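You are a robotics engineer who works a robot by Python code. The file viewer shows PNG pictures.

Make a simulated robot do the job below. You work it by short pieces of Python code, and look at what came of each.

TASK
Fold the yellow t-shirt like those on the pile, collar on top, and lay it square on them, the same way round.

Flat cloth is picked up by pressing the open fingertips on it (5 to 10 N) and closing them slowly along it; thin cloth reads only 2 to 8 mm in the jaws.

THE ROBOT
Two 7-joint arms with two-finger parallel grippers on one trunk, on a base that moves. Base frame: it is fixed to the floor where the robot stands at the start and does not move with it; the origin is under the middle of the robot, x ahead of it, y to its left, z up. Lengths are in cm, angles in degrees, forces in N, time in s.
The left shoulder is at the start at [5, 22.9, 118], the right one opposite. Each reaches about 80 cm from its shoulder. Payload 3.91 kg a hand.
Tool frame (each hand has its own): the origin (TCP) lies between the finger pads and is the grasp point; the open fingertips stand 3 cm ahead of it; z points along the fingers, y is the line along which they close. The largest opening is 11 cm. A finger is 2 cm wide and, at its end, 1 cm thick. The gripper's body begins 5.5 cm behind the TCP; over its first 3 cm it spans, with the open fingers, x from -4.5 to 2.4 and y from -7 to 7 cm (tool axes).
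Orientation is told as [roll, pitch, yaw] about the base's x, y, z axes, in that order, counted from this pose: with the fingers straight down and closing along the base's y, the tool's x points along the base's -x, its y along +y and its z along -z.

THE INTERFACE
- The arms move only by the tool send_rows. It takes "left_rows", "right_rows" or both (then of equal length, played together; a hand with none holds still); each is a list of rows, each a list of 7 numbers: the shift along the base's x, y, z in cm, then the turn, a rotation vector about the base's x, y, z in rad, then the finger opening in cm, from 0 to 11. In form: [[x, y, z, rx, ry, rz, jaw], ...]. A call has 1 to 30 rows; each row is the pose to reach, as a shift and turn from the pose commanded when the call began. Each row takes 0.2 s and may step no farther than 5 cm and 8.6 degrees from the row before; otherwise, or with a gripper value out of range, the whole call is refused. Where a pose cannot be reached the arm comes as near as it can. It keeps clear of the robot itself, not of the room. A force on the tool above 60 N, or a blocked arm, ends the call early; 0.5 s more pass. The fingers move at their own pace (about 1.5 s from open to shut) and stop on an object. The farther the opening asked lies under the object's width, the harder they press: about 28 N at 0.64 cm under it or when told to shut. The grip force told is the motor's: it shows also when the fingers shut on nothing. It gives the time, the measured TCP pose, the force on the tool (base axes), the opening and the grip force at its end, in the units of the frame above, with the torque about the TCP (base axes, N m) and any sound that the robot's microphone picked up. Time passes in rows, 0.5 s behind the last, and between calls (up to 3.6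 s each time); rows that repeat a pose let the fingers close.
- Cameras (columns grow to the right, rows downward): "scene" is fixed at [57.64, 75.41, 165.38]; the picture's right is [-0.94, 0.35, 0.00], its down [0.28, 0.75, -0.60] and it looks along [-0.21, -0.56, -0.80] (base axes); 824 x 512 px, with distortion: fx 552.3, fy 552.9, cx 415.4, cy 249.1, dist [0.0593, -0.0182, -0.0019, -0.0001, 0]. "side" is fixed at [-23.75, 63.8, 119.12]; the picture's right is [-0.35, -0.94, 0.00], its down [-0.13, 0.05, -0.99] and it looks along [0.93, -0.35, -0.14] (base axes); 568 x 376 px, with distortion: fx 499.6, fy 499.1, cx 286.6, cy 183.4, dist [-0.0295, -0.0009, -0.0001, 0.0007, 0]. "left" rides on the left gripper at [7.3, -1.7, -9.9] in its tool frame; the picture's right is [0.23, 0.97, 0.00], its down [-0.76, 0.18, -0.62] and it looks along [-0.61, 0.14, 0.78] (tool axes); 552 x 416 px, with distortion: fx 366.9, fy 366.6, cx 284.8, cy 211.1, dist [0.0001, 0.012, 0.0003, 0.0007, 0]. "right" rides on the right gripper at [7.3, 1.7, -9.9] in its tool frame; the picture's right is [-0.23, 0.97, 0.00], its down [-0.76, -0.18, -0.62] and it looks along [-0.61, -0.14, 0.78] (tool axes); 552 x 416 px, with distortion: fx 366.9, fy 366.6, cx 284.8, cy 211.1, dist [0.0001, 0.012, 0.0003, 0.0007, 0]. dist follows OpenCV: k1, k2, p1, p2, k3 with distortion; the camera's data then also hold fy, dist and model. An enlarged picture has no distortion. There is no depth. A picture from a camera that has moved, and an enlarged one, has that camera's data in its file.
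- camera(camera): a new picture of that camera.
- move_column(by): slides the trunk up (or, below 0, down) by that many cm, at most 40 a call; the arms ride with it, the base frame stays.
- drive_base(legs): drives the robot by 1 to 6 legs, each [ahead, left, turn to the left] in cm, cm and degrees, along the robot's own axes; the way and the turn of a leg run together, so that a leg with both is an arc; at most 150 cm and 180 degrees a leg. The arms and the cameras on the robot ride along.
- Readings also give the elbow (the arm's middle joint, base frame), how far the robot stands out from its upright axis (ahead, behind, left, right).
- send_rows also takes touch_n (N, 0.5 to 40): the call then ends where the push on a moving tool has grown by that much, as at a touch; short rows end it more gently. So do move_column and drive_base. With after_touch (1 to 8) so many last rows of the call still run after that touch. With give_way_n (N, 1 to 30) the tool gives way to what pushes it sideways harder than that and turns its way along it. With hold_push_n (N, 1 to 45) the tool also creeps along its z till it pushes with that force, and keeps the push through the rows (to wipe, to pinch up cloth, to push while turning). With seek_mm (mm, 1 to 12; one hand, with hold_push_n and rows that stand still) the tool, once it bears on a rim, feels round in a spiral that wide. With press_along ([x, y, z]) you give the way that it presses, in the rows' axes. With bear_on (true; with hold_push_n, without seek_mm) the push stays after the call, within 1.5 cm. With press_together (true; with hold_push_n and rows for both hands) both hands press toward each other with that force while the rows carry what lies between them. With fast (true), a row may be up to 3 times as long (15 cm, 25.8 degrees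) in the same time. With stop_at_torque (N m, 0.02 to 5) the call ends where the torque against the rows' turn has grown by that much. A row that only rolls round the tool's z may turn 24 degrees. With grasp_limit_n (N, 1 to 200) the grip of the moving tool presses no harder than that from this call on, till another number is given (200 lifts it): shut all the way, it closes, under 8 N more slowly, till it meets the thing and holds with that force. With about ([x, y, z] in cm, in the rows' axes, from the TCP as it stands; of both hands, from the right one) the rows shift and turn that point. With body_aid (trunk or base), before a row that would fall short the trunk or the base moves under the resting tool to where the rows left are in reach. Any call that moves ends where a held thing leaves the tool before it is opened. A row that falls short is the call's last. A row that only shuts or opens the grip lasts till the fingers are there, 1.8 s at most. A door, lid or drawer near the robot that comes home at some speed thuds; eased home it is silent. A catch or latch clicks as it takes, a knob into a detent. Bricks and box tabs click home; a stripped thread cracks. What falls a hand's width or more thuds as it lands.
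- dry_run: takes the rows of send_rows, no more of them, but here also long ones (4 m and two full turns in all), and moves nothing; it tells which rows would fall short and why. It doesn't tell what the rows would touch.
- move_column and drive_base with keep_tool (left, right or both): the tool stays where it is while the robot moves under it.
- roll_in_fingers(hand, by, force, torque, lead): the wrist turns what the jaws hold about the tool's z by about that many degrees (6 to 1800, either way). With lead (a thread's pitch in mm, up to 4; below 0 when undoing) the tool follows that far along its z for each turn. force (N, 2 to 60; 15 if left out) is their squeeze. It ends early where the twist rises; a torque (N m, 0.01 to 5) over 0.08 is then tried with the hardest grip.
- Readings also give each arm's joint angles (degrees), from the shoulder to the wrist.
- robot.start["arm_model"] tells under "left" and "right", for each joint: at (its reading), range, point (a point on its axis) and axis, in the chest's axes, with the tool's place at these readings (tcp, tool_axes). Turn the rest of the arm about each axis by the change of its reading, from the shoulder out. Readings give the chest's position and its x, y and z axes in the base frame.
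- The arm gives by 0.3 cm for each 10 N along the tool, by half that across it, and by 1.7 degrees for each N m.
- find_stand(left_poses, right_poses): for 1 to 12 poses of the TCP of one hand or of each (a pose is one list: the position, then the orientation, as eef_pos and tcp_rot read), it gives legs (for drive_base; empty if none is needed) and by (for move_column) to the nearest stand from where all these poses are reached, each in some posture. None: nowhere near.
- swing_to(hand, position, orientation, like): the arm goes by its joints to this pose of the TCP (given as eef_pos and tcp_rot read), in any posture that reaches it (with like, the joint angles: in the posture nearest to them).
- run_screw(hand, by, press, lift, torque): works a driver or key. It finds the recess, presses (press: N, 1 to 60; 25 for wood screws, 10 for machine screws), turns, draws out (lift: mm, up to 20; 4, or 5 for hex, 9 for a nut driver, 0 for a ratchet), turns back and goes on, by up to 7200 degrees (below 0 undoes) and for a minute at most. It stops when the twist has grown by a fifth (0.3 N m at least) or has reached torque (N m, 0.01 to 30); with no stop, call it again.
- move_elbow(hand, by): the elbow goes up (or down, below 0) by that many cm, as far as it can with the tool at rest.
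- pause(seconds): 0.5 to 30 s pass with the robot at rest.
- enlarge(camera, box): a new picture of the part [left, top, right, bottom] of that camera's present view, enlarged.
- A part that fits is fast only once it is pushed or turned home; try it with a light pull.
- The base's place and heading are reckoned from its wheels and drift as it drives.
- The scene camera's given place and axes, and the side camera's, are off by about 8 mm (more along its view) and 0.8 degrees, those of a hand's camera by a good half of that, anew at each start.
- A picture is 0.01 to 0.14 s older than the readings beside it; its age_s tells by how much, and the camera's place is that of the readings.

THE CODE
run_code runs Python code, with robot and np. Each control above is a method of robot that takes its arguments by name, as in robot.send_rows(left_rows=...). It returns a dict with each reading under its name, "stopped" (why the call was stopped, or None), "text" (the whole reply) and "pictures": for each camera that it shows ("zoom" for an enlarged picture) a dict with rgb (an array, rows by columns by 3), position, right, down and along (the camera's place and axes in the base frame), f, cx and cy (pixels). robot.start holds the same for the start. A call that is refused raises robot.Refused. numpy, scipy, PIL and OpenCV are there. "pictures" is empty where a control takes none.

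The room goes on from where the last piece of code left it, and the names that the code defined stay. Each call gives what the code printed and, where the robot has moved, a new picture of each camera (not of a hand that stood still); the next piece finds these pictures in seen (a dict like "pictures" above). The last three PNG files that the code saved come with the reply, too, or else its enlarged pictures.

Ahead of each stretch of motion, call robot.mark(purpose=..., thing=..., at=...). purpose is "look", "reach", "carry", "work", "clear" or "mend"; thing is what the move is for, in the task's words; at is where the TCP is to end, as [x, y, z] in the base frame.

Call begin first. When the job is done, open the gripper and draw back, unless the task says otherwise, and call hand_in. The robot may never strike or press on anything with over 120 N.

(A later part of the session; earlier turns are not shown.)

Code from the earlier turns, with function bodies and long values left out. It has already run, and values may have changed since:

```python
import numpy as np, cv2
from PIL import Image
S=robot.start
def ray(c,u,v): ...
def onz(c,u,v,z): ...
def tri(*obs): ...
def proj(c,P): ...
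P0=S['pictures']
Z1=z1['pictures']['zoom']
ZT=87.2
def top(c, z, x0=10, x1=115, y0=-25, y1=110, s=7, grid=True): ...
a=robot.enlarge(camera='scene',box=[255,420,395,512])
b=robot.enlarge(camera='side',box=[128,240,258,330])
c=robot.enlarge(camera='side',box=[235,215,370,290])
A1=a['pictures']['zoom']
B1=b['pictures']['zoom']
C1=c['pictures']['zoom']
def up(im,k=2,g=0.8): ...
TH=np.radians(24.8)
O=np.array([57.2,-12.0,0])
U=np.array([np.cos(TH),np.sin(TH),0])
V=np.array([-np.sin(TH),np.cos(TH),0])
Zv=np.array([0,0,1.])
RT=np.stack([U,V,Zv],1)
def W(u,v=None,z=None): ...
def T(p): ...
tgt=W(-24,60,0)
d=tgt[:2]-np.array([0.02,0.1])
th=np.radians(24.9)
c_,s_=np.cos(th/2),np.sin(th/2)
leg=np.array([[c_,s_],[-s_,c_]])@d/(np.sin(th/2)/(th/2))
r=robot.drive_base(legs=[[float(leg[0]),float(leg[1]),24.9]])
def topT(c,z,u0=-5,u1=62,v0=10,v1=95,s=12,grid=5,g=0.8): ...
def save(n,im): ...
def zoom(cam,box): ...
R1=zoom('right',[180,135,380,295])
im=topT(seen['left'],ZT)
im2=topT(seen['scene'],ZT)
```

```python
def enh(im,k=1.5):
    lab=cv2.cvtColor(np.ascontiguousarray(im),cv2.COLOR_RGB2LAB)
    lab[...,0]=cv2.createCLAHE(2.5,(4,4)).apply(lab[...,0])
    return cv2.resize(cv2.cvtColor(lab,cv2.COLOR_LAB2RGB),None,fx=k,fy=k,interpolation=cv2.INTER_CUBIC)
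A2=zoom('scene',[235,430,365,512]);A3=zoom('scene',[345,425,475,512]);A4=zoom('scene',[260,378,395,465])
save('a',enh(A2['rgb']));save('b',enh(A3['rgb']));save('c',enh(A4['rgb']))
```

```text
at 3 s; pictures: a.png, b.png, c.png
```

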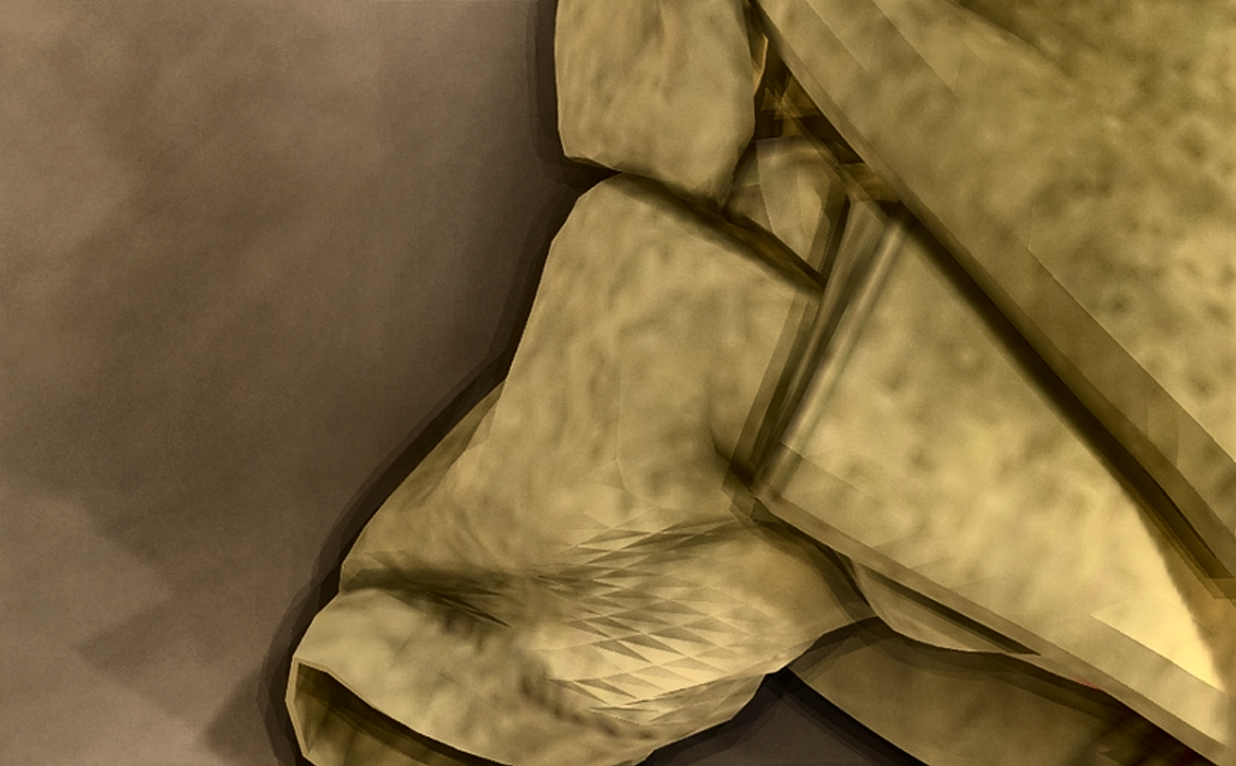

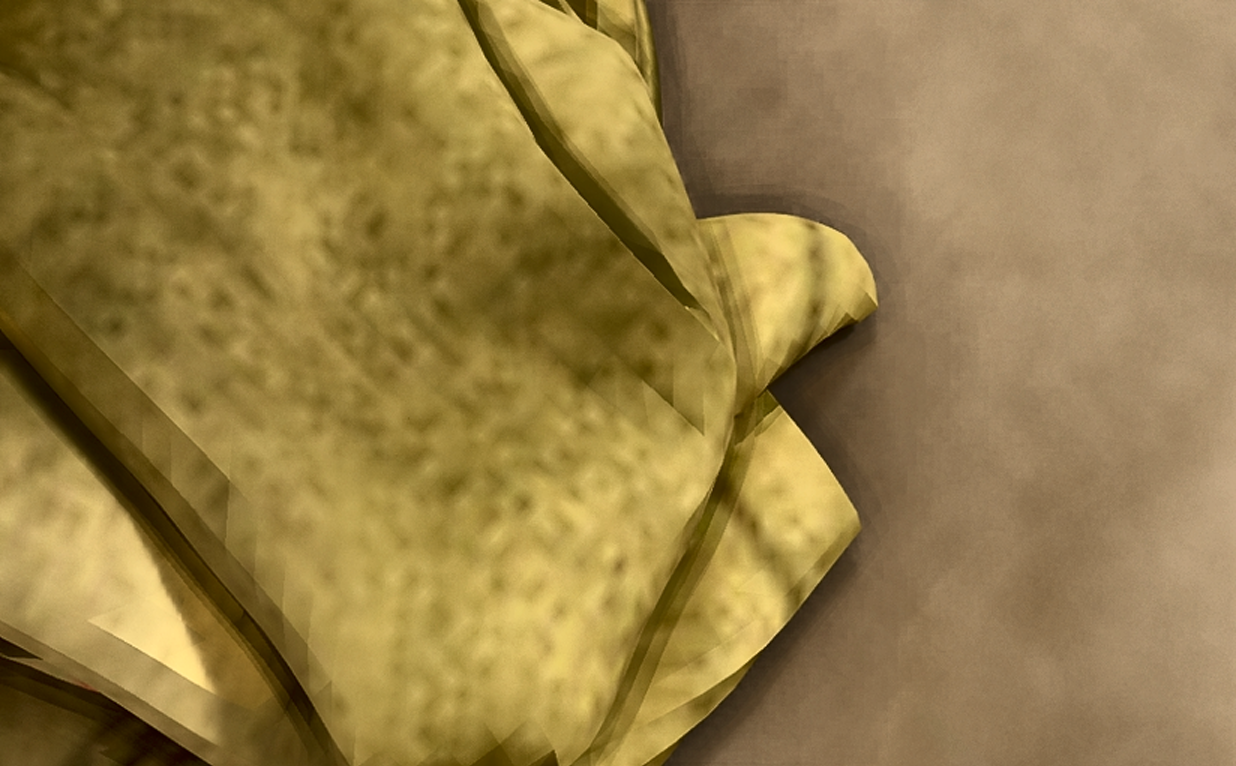

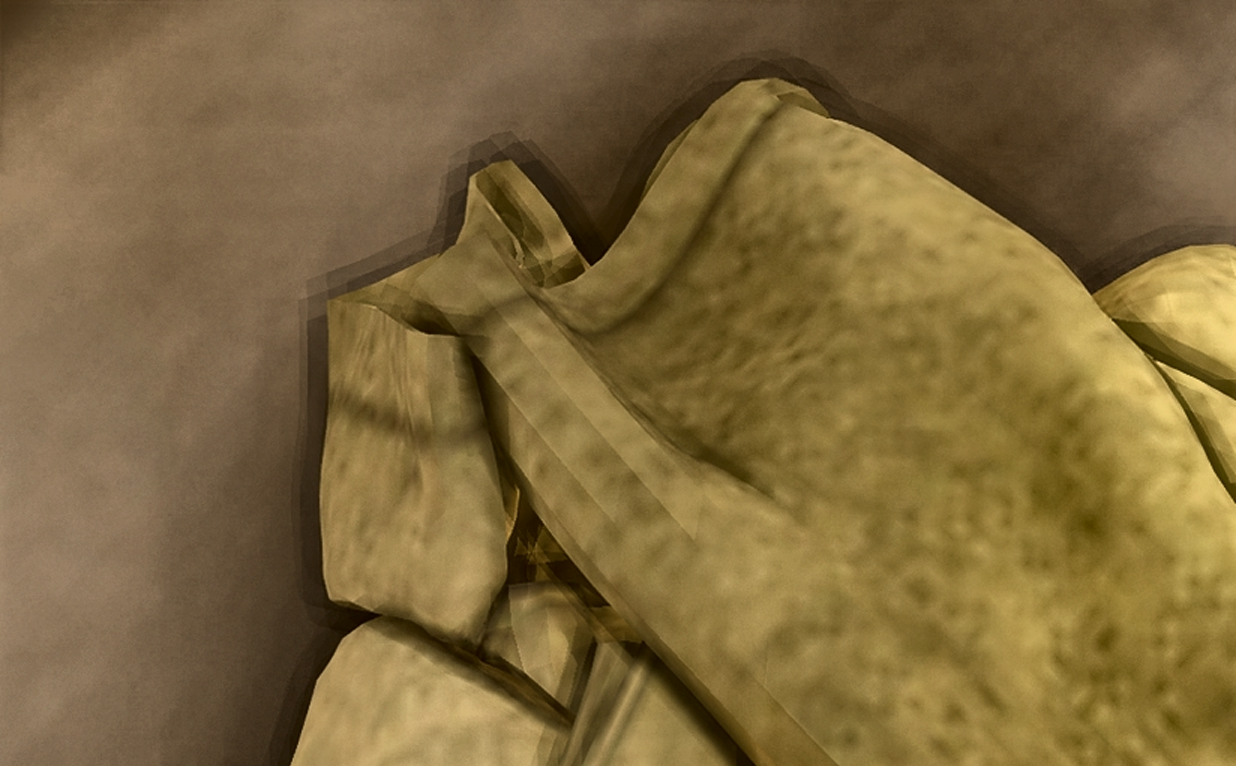

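```python
from scipy.spatial.transform import Rotation as Rot
R0=np.diag([-1.,1,-1])
def Rtool(rpy): return Rot.from_euler('xyz',rpy,degrees=True).as_matrix()@R0
def rpy_of(Rm): return Rot.from_matrix(Rm@R0.T).as_euler('xyz',degrees=True)
last=r
for h in ('left','right'):
    p=np.array(last[h+'_eef_pos']);Rm=Rtool(last[h+'_tcp_rot'])
    pts=[p+Rm@np.array(q) for q in [(1,-5.5,3),(-1,-5.5,3),(1,5.5,3),(-1,5.5,3)]]
    print(h,proj(seen[h],pts).round(1).tolist())
    print(' scene',proj(seen['scene'],pts).round(1).tolist())
    print(' cam in tool',(Rm.T@(seen[h]['position']-p)).round(2))
def triT(*o):
    p,e=tri(*o);return T(p).round(1),e
def R1p(x,y): return (R1,551.5-(x/2-0.25)-0.5,416.5-(y/2-.25)-0.5)
print('L sleeve corner',triT(R1p(203,664),(A3,860/1.5,525/1.5),(B1,283/2,702/2)))
print('L sleeve 2nd',triT(R1p(312,746),(A3,877/1.5,305/1.5),(B1,447/2,704/2)))
print('neck pt',triT(R1p(618,42),(A2,297/1.5,660/1.5)))
print('seam peak',triT(R1p(520,60),(A2,762/1.5,495/1.5),(B1,405/2,87/2)))
print('R sleeve top',triT(R1p(851,127),(A4,462/1.5,337/1.5),(B1,792/2,65/2)))
print('hem top',triT(R1p(910,183),(A4,420/1.5,268/1.5),(B1,882/2,118/2)))
print('R sleeve low',triT(R1p(1003,345),(A4,500/1.5,162/1.5)))
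print('R sleeve low2',triT(R1p(962,255),(A4,330/1.5,300/1.5)))
f1=zoom('right',[110,150,190,230]);f2=zoom('right',[390,95,470,175]);f3=zoom('left',[70,80,150,160]);f4=zoom('left',[375,145,455,225])
save('a',np.concatenate([np.concatenate([f1['rgb'],f2['rgb']],1),np.concatenate([f3['rgb'],f4['rgb']],1)],0));print(f1['rgb'].shape)
```

```text
left [[145.9, 107.7], [146.0, 154.1], [421.3, 166.3], [400.8, 203.9]]
 scene [[712.0, 411.9], [701.9, 426.5], [833.7, 499.9], [824.7, 517.6]]
 cam in tool [ 7.48 -1.74 -9.92]
right [[144.3, 163.7], [165.2, 201.7], [421.9, 104.2], [421.9, 151.4]]
 scene [[489.8, 255.8], [478.8, 265.7], [566.9, 312.3], [556.1, 323.7]]
 cam in tool [ 7.31  1.85 -9.87]
L sleeve corner (array([21. , 67.2, 88.1]), [0.21, 0.54, 0.71])
L sleeve 2nd (array([18.5, 65.3, 88.1]), [0.19, 0.54, 0.58])
neck pt (array([38.3, 53.4, 89.2]), [0.2, 0.2])
seam peak (array([32.3, 57.4, 94.7]), [0.29, 0.83, 0.93])
R sleeve top (array([27.8, 50.5, 94.9]), [0.06, 0.78, 0.8])
hem top (array([27.3, 48.7, 93.3]), [0.32, 0.75, 1.01])
R sleeve low (array([25.2, 46.8, 88.9]), [0.22, 0.22])
R sleeve low2 (array([28.5, 46.6, 88.7]), [0.23, 0.23])
(417, 552, 3)
at 3 s; pictures: a.png
```

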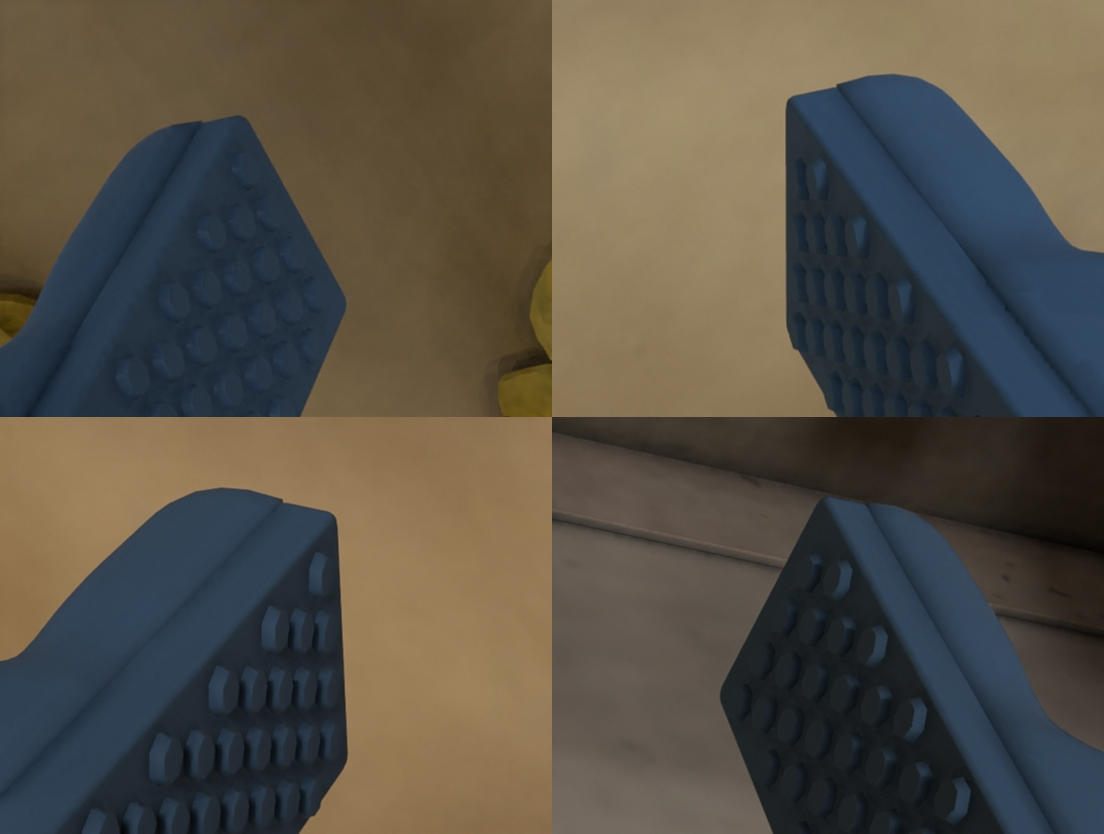

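```python
g1=zoom('scene',[455,225,600,345]);g2=zoom('scene',[660,350,790,440]);g3=zoom('side',[40,115,130,195])
def mark_pts(c,pts,k=1.5,g=.7):
    im=up(c['rgb'],k,g)
    for q in proj(c,pts):
        cv2.circle(im,(int((q[0]+.5)*k),int((q[1]+.5)*k)),3,(255,0,0),-1)
    return im
def tips(res,h):
    p=np.array(res[h+'_eef_pos']);Rm=Rtool(res[h+'_tcp_rot']);o=res[h+'_opening']/2
    return np.array([p+Rm@np.array(q) for q in [(1,-o,3),(-1,-o,3),(1,o,3),(-1,o,3)]])
tp=np.concatenate([tips(last,'left'),tips(last,'right')])
save('a',mark_pts(g1,tp));save('b',mark_pts(g2,tp));save('c',mark_pts(g3,tp))
for g in (g1,g2,g3): print((proj(g,tp)*1.5).round(0).tolist())
```

```text
[[1769.0, 1179.0], [1706.0, 1271.0], [2499.0, 1713.0], [2443.0, 1822.0], [380.0, 197.0], [310.0, 260.0], [869.0, 556.0], [801.0, 629.0]]
[[514.0, 526.0], [429.0, 649.0], [1493.0, 1242.0], [1418.0, 1389.0], [-1351.0, -792.0], [-1445.0, -707.0], [-694.0, -310.0], [-786.0, -212.0]]
[[311.0, 524.0], [248.0, 507.0], [-763.0, 639.0], [-798.0, 615.0], [1816.0, 359.0], [1740.0, 352.0], [1331.0, 412.0], [1256.0, 401.0]]
at 3 s; pictures: a.png, b.png, c.png
```

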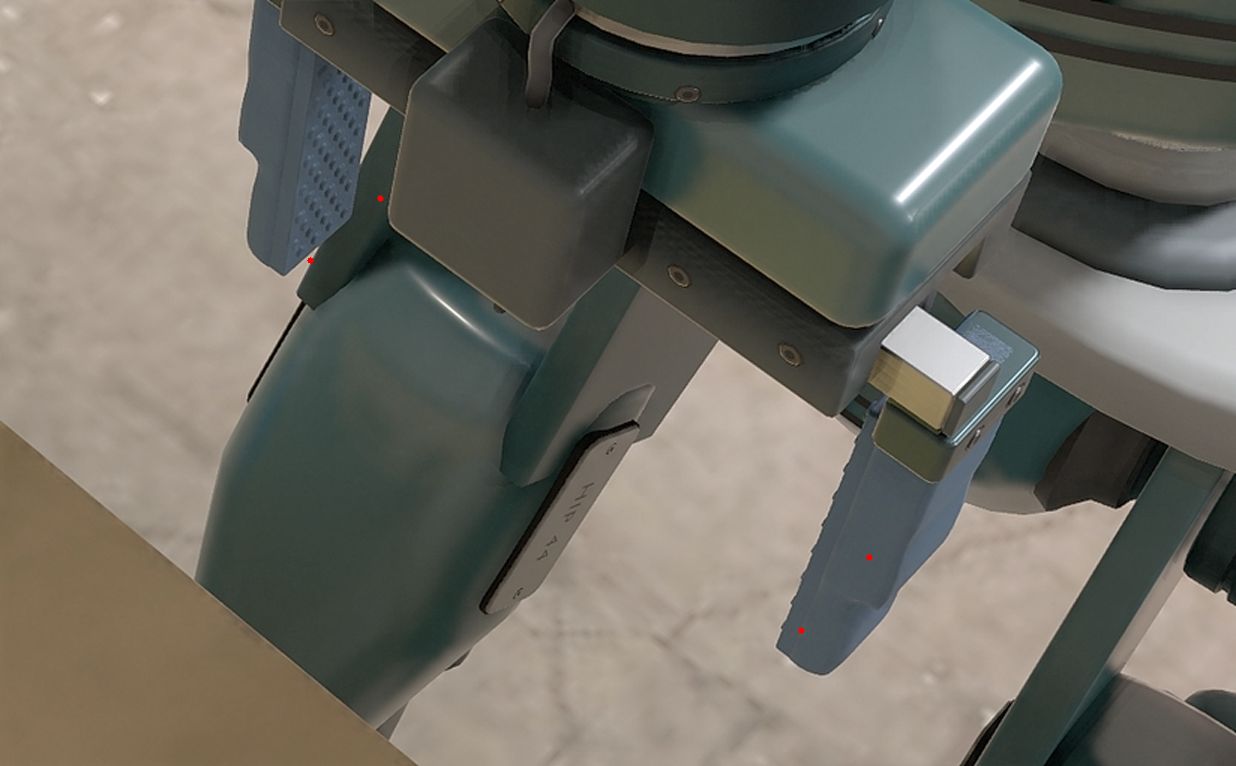

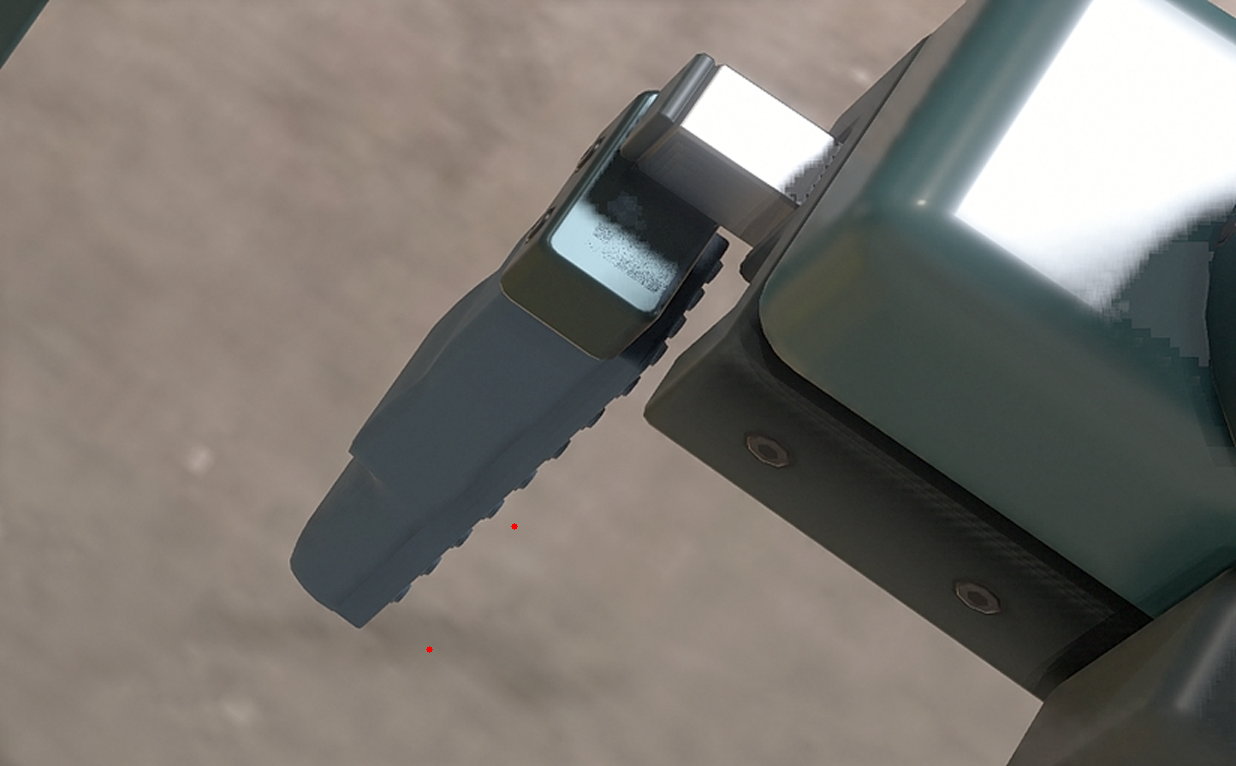

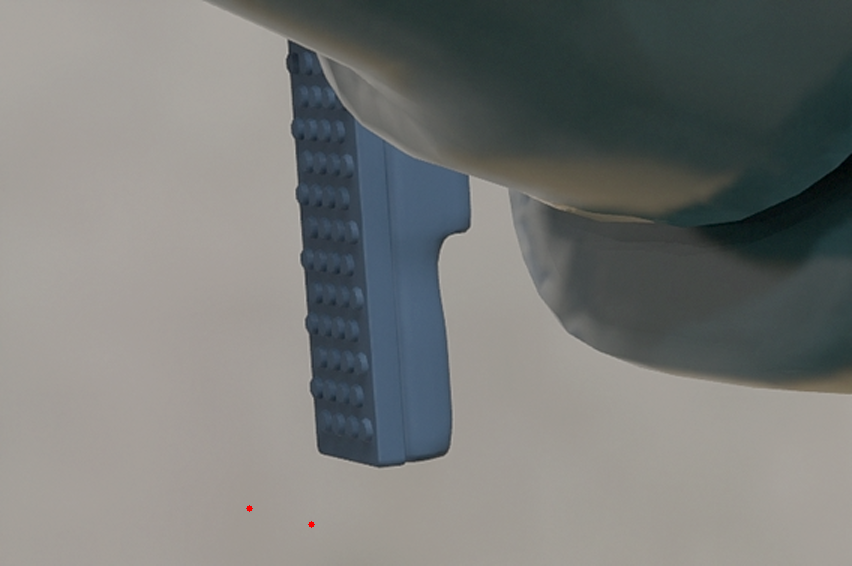

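```python
from scipy.optimize import least_squares
CAMS=['scene','side','left','right']
COR={k:np.zeros(6) for k in CAMS}
def fix(c,name,cor=None):
    x=(cor or COR)[name]
    M=np.array([c['right'],c['down'],c['along']]).T
    d=dict(c);d['position']=np.array(c['position'])+M@x[:3]
    M2=M@Rot.from_rotvec(np.radians(x[3:])).as_matrix()
    d['right'],d['down'],d['along']=M2.T
    return d
def px(k,x,y): return ((x+.5)/k-.5,(y+.5)/k-.5)
tl=tips(last,'left');tr=tips(last,'right')
KN=[('right',f1,(244,115),tr[0]),('right',f1,(347,303),tr[1]),('right',f2,(236,97),tr[2]),('right',f2,(236,340),tr[3]),
('left',f3,(336,96),tl[0]),('left',f3,(348,348),tl[1]),('left',f4,(273,79),tl[2]),('left',f4,(167,280),tl[3]),
('scene',g1,px(1.5,284,276),tr[1]),('scene',g1,px(1.5,352,215),tr[0]),('scene',g1,px(1.5,776,648),tr[3]),('scene',g2,px(1.5,360,629),tl[1]),
('side',g3,px(1.5,381,467),tl[0]),('side',g3,px(1.5,319,453),tl[1])]
def rr(x,y): return ('right',R1,R1p(x,y)[1:])
FE=[[rr(203,664),('scene',A3,px(1.5,860,525)),('side',B1,px(2,283,702))],
[rr(312,746),('scene',A3,px(1.5,877,305)),('side',B1,px(2,447,704))],
[rr(520,60),('scene',A2,px(1.5,762,495)),('side',B1,px(2,405,87))],
[rr(851,127),('scene',A4,px(1.5,462,337)),('side',B1,px(2,792,65))],
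[rr(910,183),('scene',A4,px(1.5,420,268)),('side',B1,px(2,882,118))],
[rr(1003,345),('scene',A4,px(1.5,500,162))],
[('scene',Z1,(502,220)),('side',C1,px(2,615,350))],
[('scene',Z1,(473,278)),('side',C1,px(2,452,325))],
]
# table edge points: (cam,pic,px,which)
ED=[('scene',P0['scene'],(265,155.5),'front'),('scene',P0['scene'],(671,491),'front'),('scene',P0['scene'],(671,491),'left'),('scene',P0['scene'],(655,511),'left'),
('scene',P0['scene'],(265,155.5),'right'),('scene',P0['scene'],(0,308),'right'),('scene',P0['scene'],(0,398),'back'),('scene',P0['scene'],(66,511),'back'),
('left',seen['left'],(273,0),'left'),('left',seen['left'],(220,278),'left'),
('side',P0['side'],(0,286),'back'),('side',C1,px(2,590,80),'back'),('side',C1,px(2,590,80),'right'),('side',P0['side'],(500,258),'right'),('side',P0['side'],(500,258),'front')]
def bundle(zt=None):
    def unpack(x): return {k:x[6*i:6*i+6] for i,k in enumerate(CAMS)},x[24:30]
    def res(x):
        cor,tb=unpack(x);out=[]
        for k in CAMS:
            s=.7 if k in('scene','side') else .45
            out+=list(cor[k]/np.array([s,s,1.5*s,s,s,s]))
        for n,c,uv,P in KN:
            o,rr_=ray(fix(c,n,cor),*uv);d=P-o;e=d-rr_*(d@rr_)
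            out+=list(e/(.06 if n in('left','right') else .15))
        for f in FE:
            A=np.zeros((3,3));b=np.zeros(3);rs=[]
            for n,c,uv in f:
                o,r_=ray(fix(c,n,cor),*uv);M=np.eye(3)-np.outer(r_,r_);A+=M;b+=M@o;rs.append((o,M))
            p=np.linalg.solve(A,b)
            for o,M in rs: out+=list(M@(p-o)/.15)
        for n,c,uv,w in ED:
            p=T(onz(fix(c,n,cor),*uv,tb[0]));a=tb[1]
            u_=p[0]*np.cos(a)+p[1]*np.sin(a);v_=-p[0]*np.sin(a)+p[1]*np.cos(a)
            out.append({'front':u_-tb[2],'back':u_-tb[3],'right':v_-tb[4],'left':v_-tb[5]}[w]/(1. if n=='side' else .25))
        if zt is not None: out.append((tb[0]-zt)/.05)
        return np.array(out)
    x0=np.concatenate([np.zeros(24),[87.2,0,0,56,0,89.5]])
    s=least_squares(res,x0);cor,tb=unpack(s.x)
    print('cost',s.cost,'max',np.abs(s.fun).max().round(1),'table',tb.round(3))
    for k in CAMS: COR[k]=cor[k].copy();print(k,cor[k].round(2))
bundle()
for f in FE: print(triT(*[(fix(c,n),*uv) for n,c,uv in f]))
```

```text
cost 11.599381028444885 max 1.2 table [ 8.6842e+01 -9.0000e-03 -1.4440e+00  5.6067e+01 -1.4210e+00  9.0234e+01]
scene [-0.11  0.05 -0.92  0.37  0.39  0.19]
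side [-0.31  0.32 -0.53 -0.53 -0.36  0.1 ]
left [ 0.56  0.14  0.75 -0.08 -0.08  0.19]
right [-0.08 -0.3   0.06  0.12  0.34 -0.12]
(array([20.9, 67.7, 87.3]), [0.1, 0.05, 0.07])
(array([18.4, 65.7, 87.4]), [0.13, 0.05, 0.16])
(array([32.5, 57.7, 93.9]), [0.12, 0.15, 0.16])
(array([27.9, 50.8, 94.1]), [0.15, 0.09, 0.08])
(array([27.4, 49. , 92.6]), [0.15, 0.05, 0.12])
(array([24.8, 47. , 88.9]), [0.02, 0.02])
(array([23.8, 31.8, 90.7]), [0.04, 0.04])
(array([27.2, 33.9, 91. ]), [0.03, 0.03])
at 3 s; pictures: none, as the robot has not moved
```

```python
ZT=86.85
def ori(yaw=0,pitch=0,roll=0):
    # table axes; pitch>0: fingers lean to point away from robot (+u); roll>0: fingers point to the left (+v); yaw about the tool's own axis first
    return RT@Rot.from_euler('y',-pitch,degrees=True).as_matrix()@Rot.from_euler('x',roll,degrees=True).as_matrix()@Rot.from_euler('z',yaw,degrees=True).as_matrix()@R0
def pose(u,v,h,yaw=0,pitch=0,roll=0,jaw=None):
    # u,v,h: middle of the fingertips, h above table
    Rm=ori(yaw,pitch,roll);return (W(u,v,ZT+h)-3*Rm[:,2],Rm,jaw)
JAW={'left':11.,'right':11.}
def cur(h): return (np.array(last[h+'_eef_pos'],float),Rtool(last[h+'_tcp_rot']),JAW[h])
def tipT(h):
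    p,Rm,_=cur(h);q=T(p+3*Rm[:,2]);q[2]-=ZT;return q.round(2)
from scipy.interpolate import PchipInterpolator
def plan(wl=None,wr=None,step=3.5,astep=7.,ease=True,nmin=2):
    ws={h:w for h,w in(('left',wl),('right',wr)) if w}
    n=len(next(iter(ws.values())));K={}
    for h,w in ws.items():
        assert len(w)==n
        p0,R0_,j=cur(h);k=[np.r_[np.zeros(6),j]]
        for p,Rm,jj in w:
            j=j if jj is None else jj
            rv=Rot.from_matrix(Rm@R0_.T).as_rotvec()
            k.append(np.r_[p-p0,rv,j])
        K[h]=np.array(k)
    seg=np.max([np.maximum(np.linalg.norm(np.diff(k[:,:3],axis=0),axis=1)/step,np.degrees(np.linalg.norm(np.diff(k[:,3:6],axis=0),axis=1))/astep) for k in K.values()],0)
    seg=np.maximum(seg,.3);t=np.r_[0,np.cumsum(seg)]
    N=max(nmin,int(np.ceil(t[-1]))+(1 if ease else 0))
    while True:
        s=np.arange(1,N+1)/N
        if ease and N>3:
            w=np.ones(N);w[0]=w[-1]=.5;s=np.cumsum(w)/w.sum()
        out={h:PchipInterpolator(t,k,axis=0)(s*t[-1]) for h,k in K.items()}
        ok=True
        for h,rw in out.items():
            a=np.vstack([np.r_[np.zeros(6),0],rw])
            dp=np.linalg.norm(np.diff(a[:,:3],axis=0),axis=1).max()
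            Rs=Rot.from_rotvec(a[:,3:6]);da=np.degrees((Rs[1:]*Rs[:-1].inv()).magnitude()).max()
            if dp>4.9 or da>8.4: ok=False
            rw[:,6]=np.clip(rw[:,6],0,11)
        if ok: return out
        N+=1
def rows_kw(pl): return {h+'_rows':np.round(v,4).tolist() for h,v in pl.items()}
def dry(pl):
    N=len(next(iter(pl.values())));idx=np.arange(N) if N<=30 else np.unique(np.linspace(0,N-1,30).round().astype(int))
    print(N,'rows:',robot.dry_run(**rows_kw({h:v[idx] for h,v in pl.items()}))['text'])
def show():
    for h in('left','right'):
        print(h,'tip',tipT(h),'open',last[h+'_opening'],'F',(np.array(last[h+'_ft_force'])@RT).round(1),'grip',last[h+'_grasp_force'],'q',last[h+'_joint angles'],'elbow',T(last[h+'_elbow']).round(0))
    print('stopped',last['stopped'],'t',last['time'],'chest',T(last['chest position']).round(1))
def run(pl,**kw):
    global last
    N=len(next(iter(pl.values())));i=0;base={h:np.zeros(6) for h in pl}
    parts=int(np.ceil(N/30));L=int(np.ceil(N/parts))
    while i<N:
        sub={}
        for h,v in pl.items():
            a=v[i:i+L].copy();a[:,:3]-=base[h][:3]
            a[:,3:6]=(Rot.from_rotvec(a[:,3:6])*Rot.from_rotvec(base[h][3:]).inv()).as_rotvec();sub[h]=a
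            base[h]=v[min(i+L,N)-1,:6].copy()
        last=robot.send_rows(**rows_kw(sub),**kw)
        for h in pl: JAW[h]=float(sub[h][-1,6])
        i+=L
        if last['stopped']: break
    extra=[l for l in last['text'].split('\n') if not l.startswith(('left_','right_','time','trunk','robot x','stands','chest'))]
    if extra: print(extra)
    return last
def mk(purpose,thing,p): robot.mark(purpose=purpose,thing=thing,at=[round(float(x),1) for x in p[0]])
Lp=pose(19,67,8,pitch=22,jaw=4.5);Rp=pose(34,52.5,13,pitch=8,jaw=5.5)
pl=plan([Lp,pose(22,67,0.2,pitch=22)],[Rp,pose(35,52.5,0.2,pitch=8)]);dry(pl)
```

```text
15 rows: left hand would fall short: row 9, 10, 11, 12, 13, 14, 15 (row 9: joint 1, 2 at its end (1 is at the shoulder); short by 2.2 cm and 1.0 degrees; another posture of the arm reaches the last pose; with body_aid the robot looks for a place from which the rows are in reach)
at 3 s; pictures: scene, side
```

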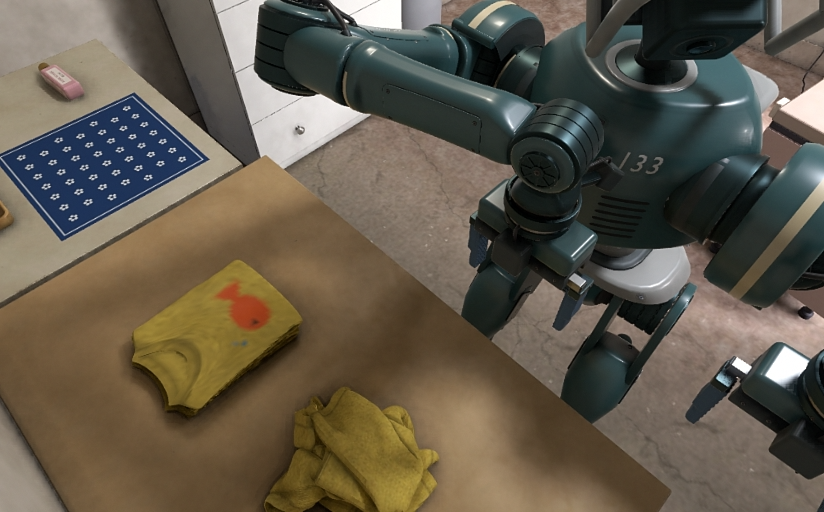

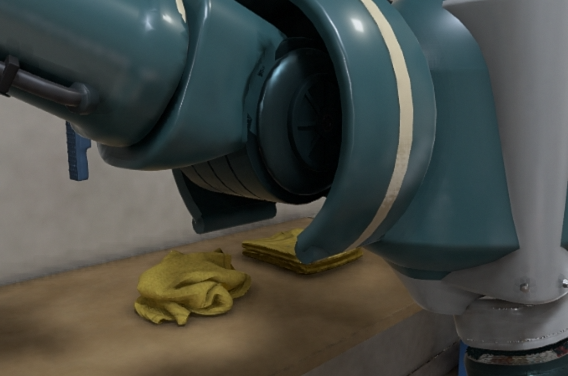

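```python
AM=S['arm_model']
def fk(h,q,res=None):
    res=res or last
    m=AM[h];Rm=np.eye(3);t=np.zeros(3);pts=[]
    for i in range(7):
        p=np.array(m['point'][i]);a=np.array(m['axis'][i]);a=a/np.linalg.norm(a)
        pts.append(Rm@p+t)
        Ri=Rot.from_rotvec(a*np.radians(q[i]-m['at'][i])).as_matrix()
        t=t+Rm@(p-Ri@p);Rm=Rm@Ri
    C=np.array(res['chest axes']).T;c0=np.array(res['chest position'])
    return c0+C@(Rm@np.array(m['tcp'])+t),C@Rm@np.array(m['tool_axes']).T,np.array([c0+C@p for p in pts])
def ik(h,P,q0,w=0.01,elb=None):
    lo,hi=np.array(AM[h]['range']).T
    def f(q):
        p,Rm,pts=fk(h,q)
        o=np.r_[p-P[0],30*Rot.from_matrix(Rm@P[1].T).as_rotvec(),w*(q-q0)*.1]
        if elb is not None: o=np.r_[o,.02*(pts[3][2]-elb)]
        return o
    s=least_squares(f,np.clip(q0,lo+1,hi-1),bounds=(lo,hi))
    return s.x.round(1),np.linalg.norm(s.fun[:6]).round(2),T(fk(h,s.x)[2][3]).round(0)
print(fk('left',last['left_joint angles'])[0],last['left_eef_pos'])
for e in (95,100,105,110,115):
    print(e,ik('left',Lp,np.array([40,40,-40,90,-30,60,-60.]),elb=e))
for e in (100,105,110,115):
    print(e,ik('right',Rp,np.array([80,10,-70,60,-60,70,-70.]),elb=e))
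q0=np.array(last['left_joint angles']);q1=ik('left',Lp,np.array([40,40,-40,90,-30,60,-60.]),elb=108)[0]
for s in np.linspace(0,1,7):
    p,Rm,pts=fk('left',q0+(q1-q0)*s);print(T(p).round(0),(Rm[:,2]@RT).round(2),T(pts[3]).round(0))
```

```text
[ 22.25880069  72.03120776 115.47711399] [22.31, 72.11, 115.38]
95 (array([  51.5,   21. ,  -55.3,  119.8, -140. ,  115. , -111.3]), np.float64(0.0), array([  4.,  92., 101.]))
100 (array([  52.5,   21.7,  -56.4,  119.8, -139. ,  114.3, -110.3]), np.float64(0.0), array([  5.,  93., 101.]))
105 (array([  62.4,   26.6,  -66.8,  119.8, -130.4,  106.7, -102.4]), np.float64(0.0), array([  6.,  95., 106.]))
110 (array([  72.8,   29.5,  -77.6,  119.8, -123.6,   98.8,  -96.3]), np.float64(0.0), array([  7.,  96., 110.]))
115 (array([  83.4,   30.6,  -88.7,  119.8, -117.9,   90.5,  -91.4]), np.float64(0.0), array([  8.,  97., 115.]))
100 (array([  66.9,    3.6,  -38.2,   68.9, -142.2,  115. , -142.2]), np.float64(0.0), array([ 10.,  36., 107.]))
105 (array([  67.3,    4.1,  -39.3,   68.9, -140.9,  114.6, -141.6]), np.float64(0.0), array([ 10.,  36., 108.]))
110 (array([  75.1,   11.1,  -55.9,   68.9, -122.9,  106.6, -133.9]), np.float64(0.0), array([ 11.,  33., 111.]))
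115 (array([  84.2,   15.4,  -72.8,   68.9, -107.4,   97.4, -129.5]), np.float64(0.0), array([ 11.,  31., 116.]))
[  4.  91. 115.] [-0. -0. -1.] [-18. 112. 129.]
[  6.  94. 111.] [ 0.05 -0.1  -0.99] [-18. 114. 122.]
[  9.  94. 106.] [ 0.07 -0.17 -0.98] [-16. 114. 115.]
[ 12.  90. 101.] [ 0.07 -0.2  -0.98] [-11. 112. 109.]
[15. 83. 98.] [ 0.1  -0.18 -0.98] [ -5. 108. 106.]
[17. 75. 97.] [ 0.19 -0.1  -0.98] [  2. 102. 106.]
[18. 67. 98.] [ 0.37  0.   -0.93] [  7.  96. 108.]
at 3 s; pictures: none, as the robot has not moved
```

```python
mk('reach','yellow t-shirt sleeve',Lp)
last=robot.swing_to(hand='left',position=Lp[0].round(2).tolist(),orientation=rpy_of(Lp[1]).round(2).tolist(),like=[83.4,30.6,-88.7,119.8,-117.9,90.5,-91.4])
show()
Rp=pose(32,53,15,pitch=0,jaw=5.5)
mk('reach','yellow t-shirt shoulder',Rp)
pl=plan([Lp],[Rp]);run(pl);show()
```

```text
left tip [19.07 66.97  8.05] open 11.0 F [ 0.4  0.4 -0.4] grip 0.0 q [83.2, 30.7, -88.7, 119.6, -117.9, 90.5, -91.5] elbow [  8.  97. 115.]
right tip [ 4.21 63.67 25.47] open 10.98 F [-0.9 -0.6  0.8] grip 0.0 q [116.6, 9.2, -82.7, 107.9, -61.5, 92.3, -79.0] elbow [  8.  34. 132.]
stopped None t 7.4 chest [-24.3  59.8 118.2]
['right hand out of reach, approached as far as the arm can: row 2 (row 2: the arm would meet the other arm; short by 3.1 cm and 0.0 degrees)', "left joints allow a turn about the tool's z of: [90.0, -80.0]", "right joints allow a turn about the tool's z of: [0.0, -70.0]"]
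left tip [19.08 66.97  8.05] open 10.03 F [0.1 0.4 0.5] grip 0.1 q [83.1, 30.7, -88.6, 119.6, -117.9, 90.5, -91.6] elbow [  8.  97. 115.]
right tip [ 5.8  63.2  24.99] open 10.22 F [0.3 0.1 0. ] grip 0.0 q [115.3, 10.6, -83.7, 107.2, -63.0, 92.6, -81.4] elbow [  9.  33. 132.]
stopped None t 8.2 chest [-24.3  59.8 118.2]
at 8 s; pictures: scene, right, left, side
```

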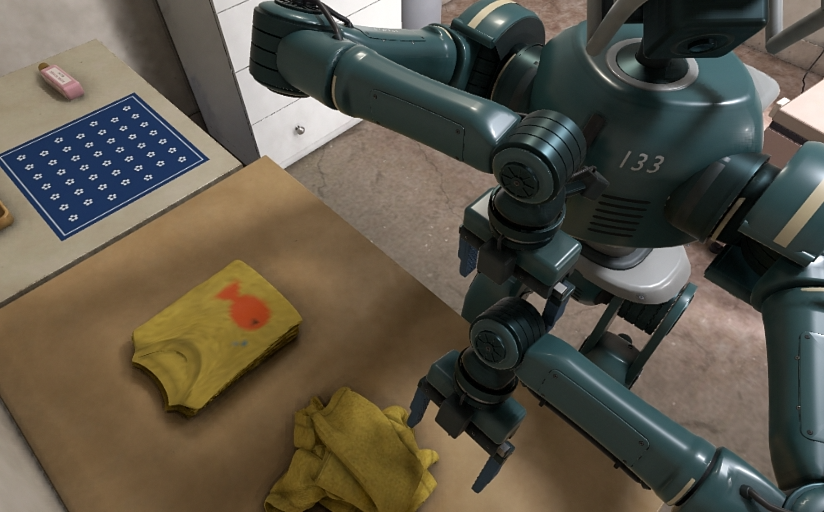

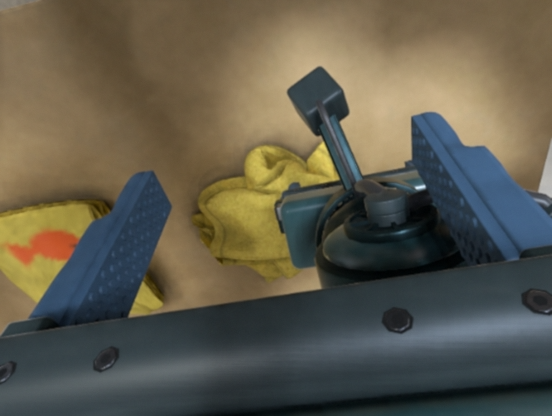

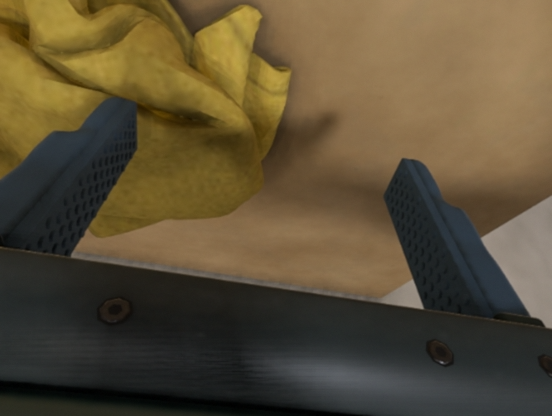

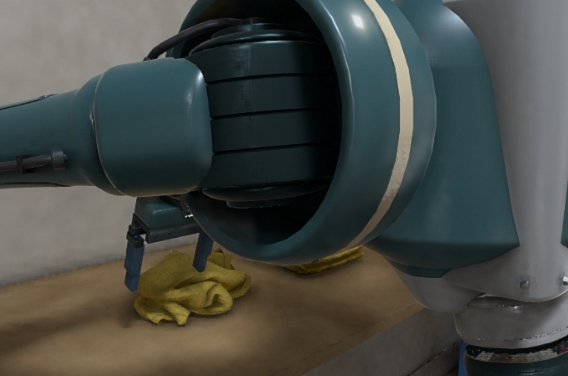

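```python
L1=zoom('left',[170,0,330,170]);L1=fix(L1,'left')
pl=plan([Lp[:2]+(4.5,)]*3,[pose(8,52,24),pose(22,48,20),Rp]);dry(pl)
save('a',enh(L1['rgb'][::-1,::-1],2))
```

```text
13 rows: every row is in reach
at 8 s; pictures: scene, side, a.png
```

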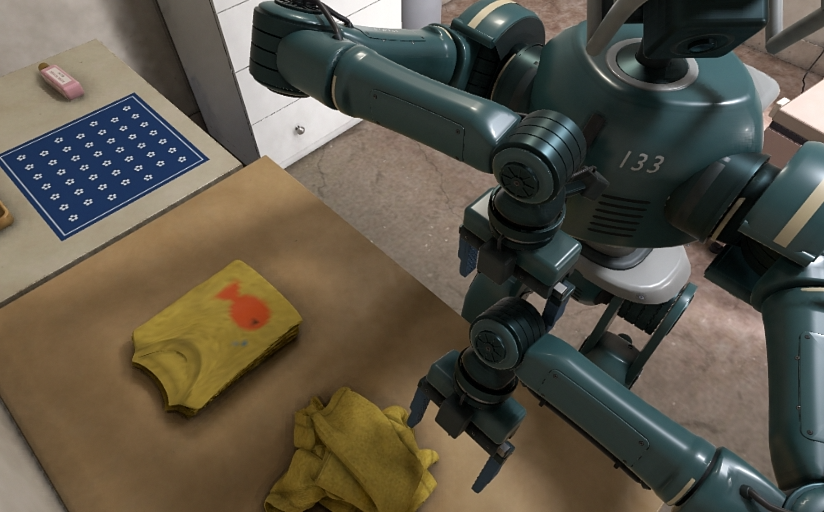

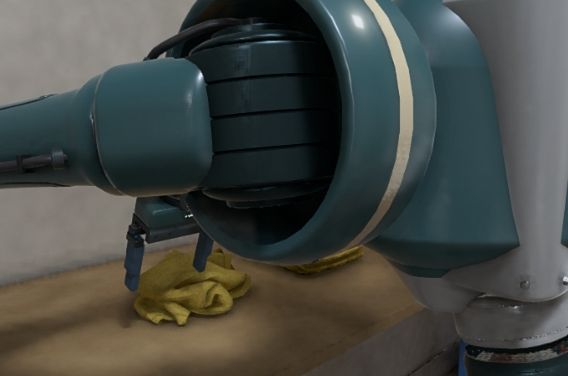

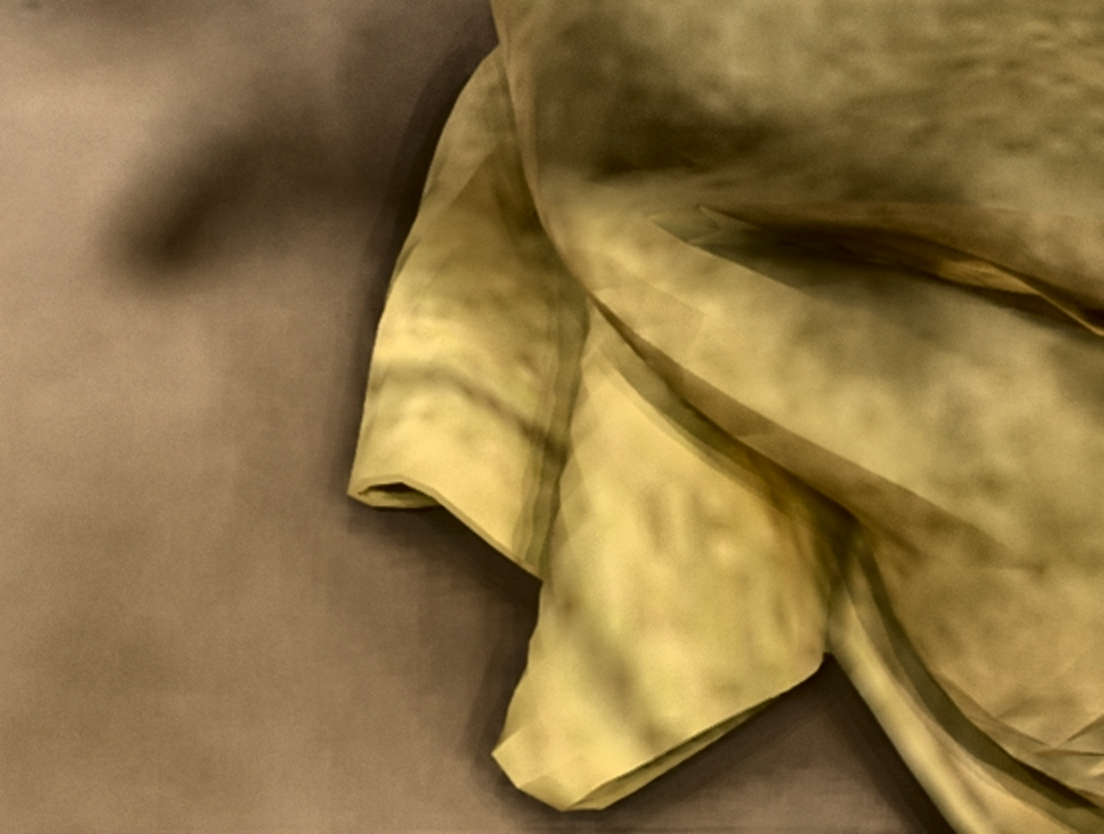

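```python
run(pl);show()
```

```text
["left joints allow a turn about the tool's z of: [90.0, -280.0]", "right joints allow a turn about the tool's z of: [300.0, -40.0]"]
left tip [18.9  67.06  7.95] open 4.45 F [0.2 0.  0. ] grip 0.2 q [83.3, 30.6, -88.8, 120.0, -118.3, 90.8, -91.2] elbow [  8.  97. 115.]
right tip [31.92 52.87 14.84] open 5.49 F [0.  1.2 0.9] grip 0.0 q [97.8, 14.2, -92.5, 63.8, -82.9, 92.9, -130.4] elbow [ 11.  32. 122.]
stopped None t 11.2 chest [-24.3  59.9 118.1]
at 11 s; pictures: scene, right, left, side
```

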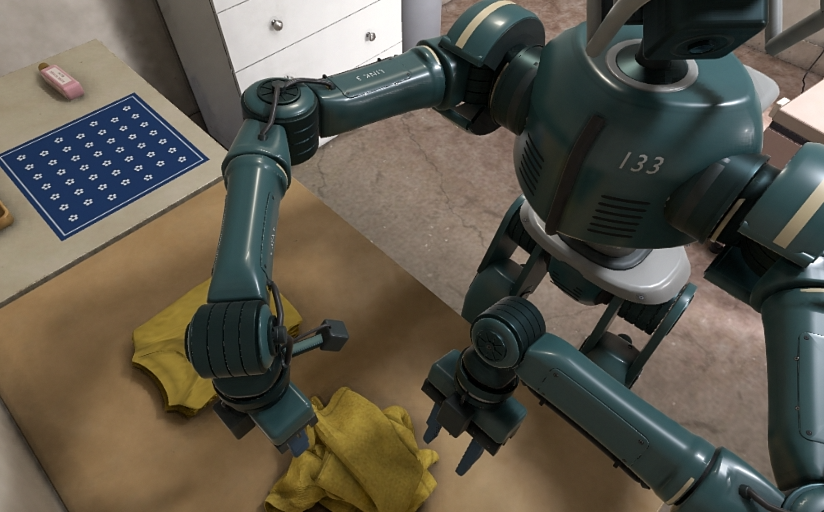

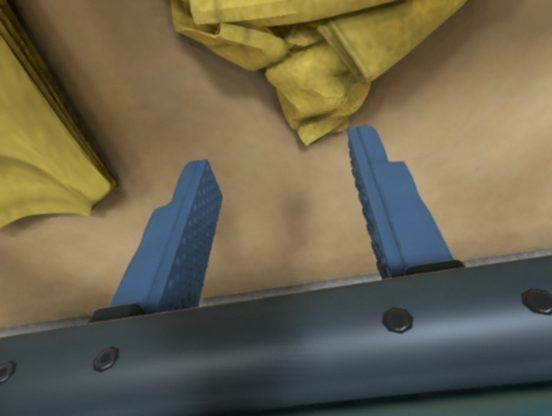

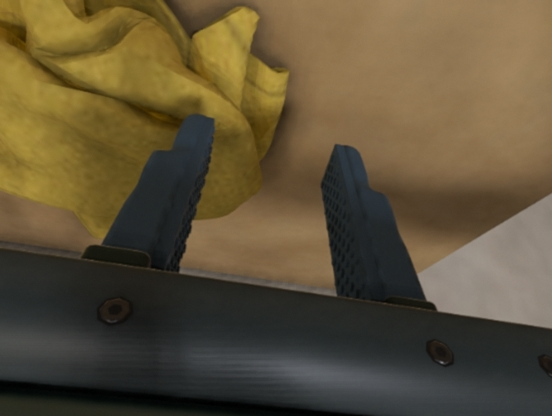

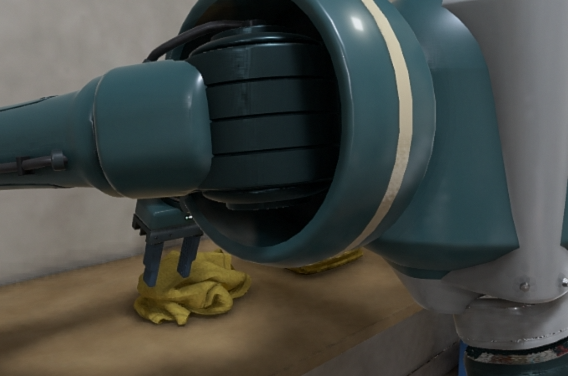

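```python
def fz(cam,box): return fix(zoom(cam,box),cam)
R2=fz('right',[240,10,410,155]);R3=fz('right',[160,0,400,160])
save('a',enh(R2['rgb'][::-1,::-1],2));save('b',up(R3['rgb'][::-1,::-1],2))
save('c',np.concatenate([topT(R3,ZT+2,25,42,44,62,35,grid=2),topT(fix(A2,'scene'),ZT+2,25,42,44,62,35,grid=2)],1))
```

```text
at 11 s; pictures: a.png, b.png, c.png
```

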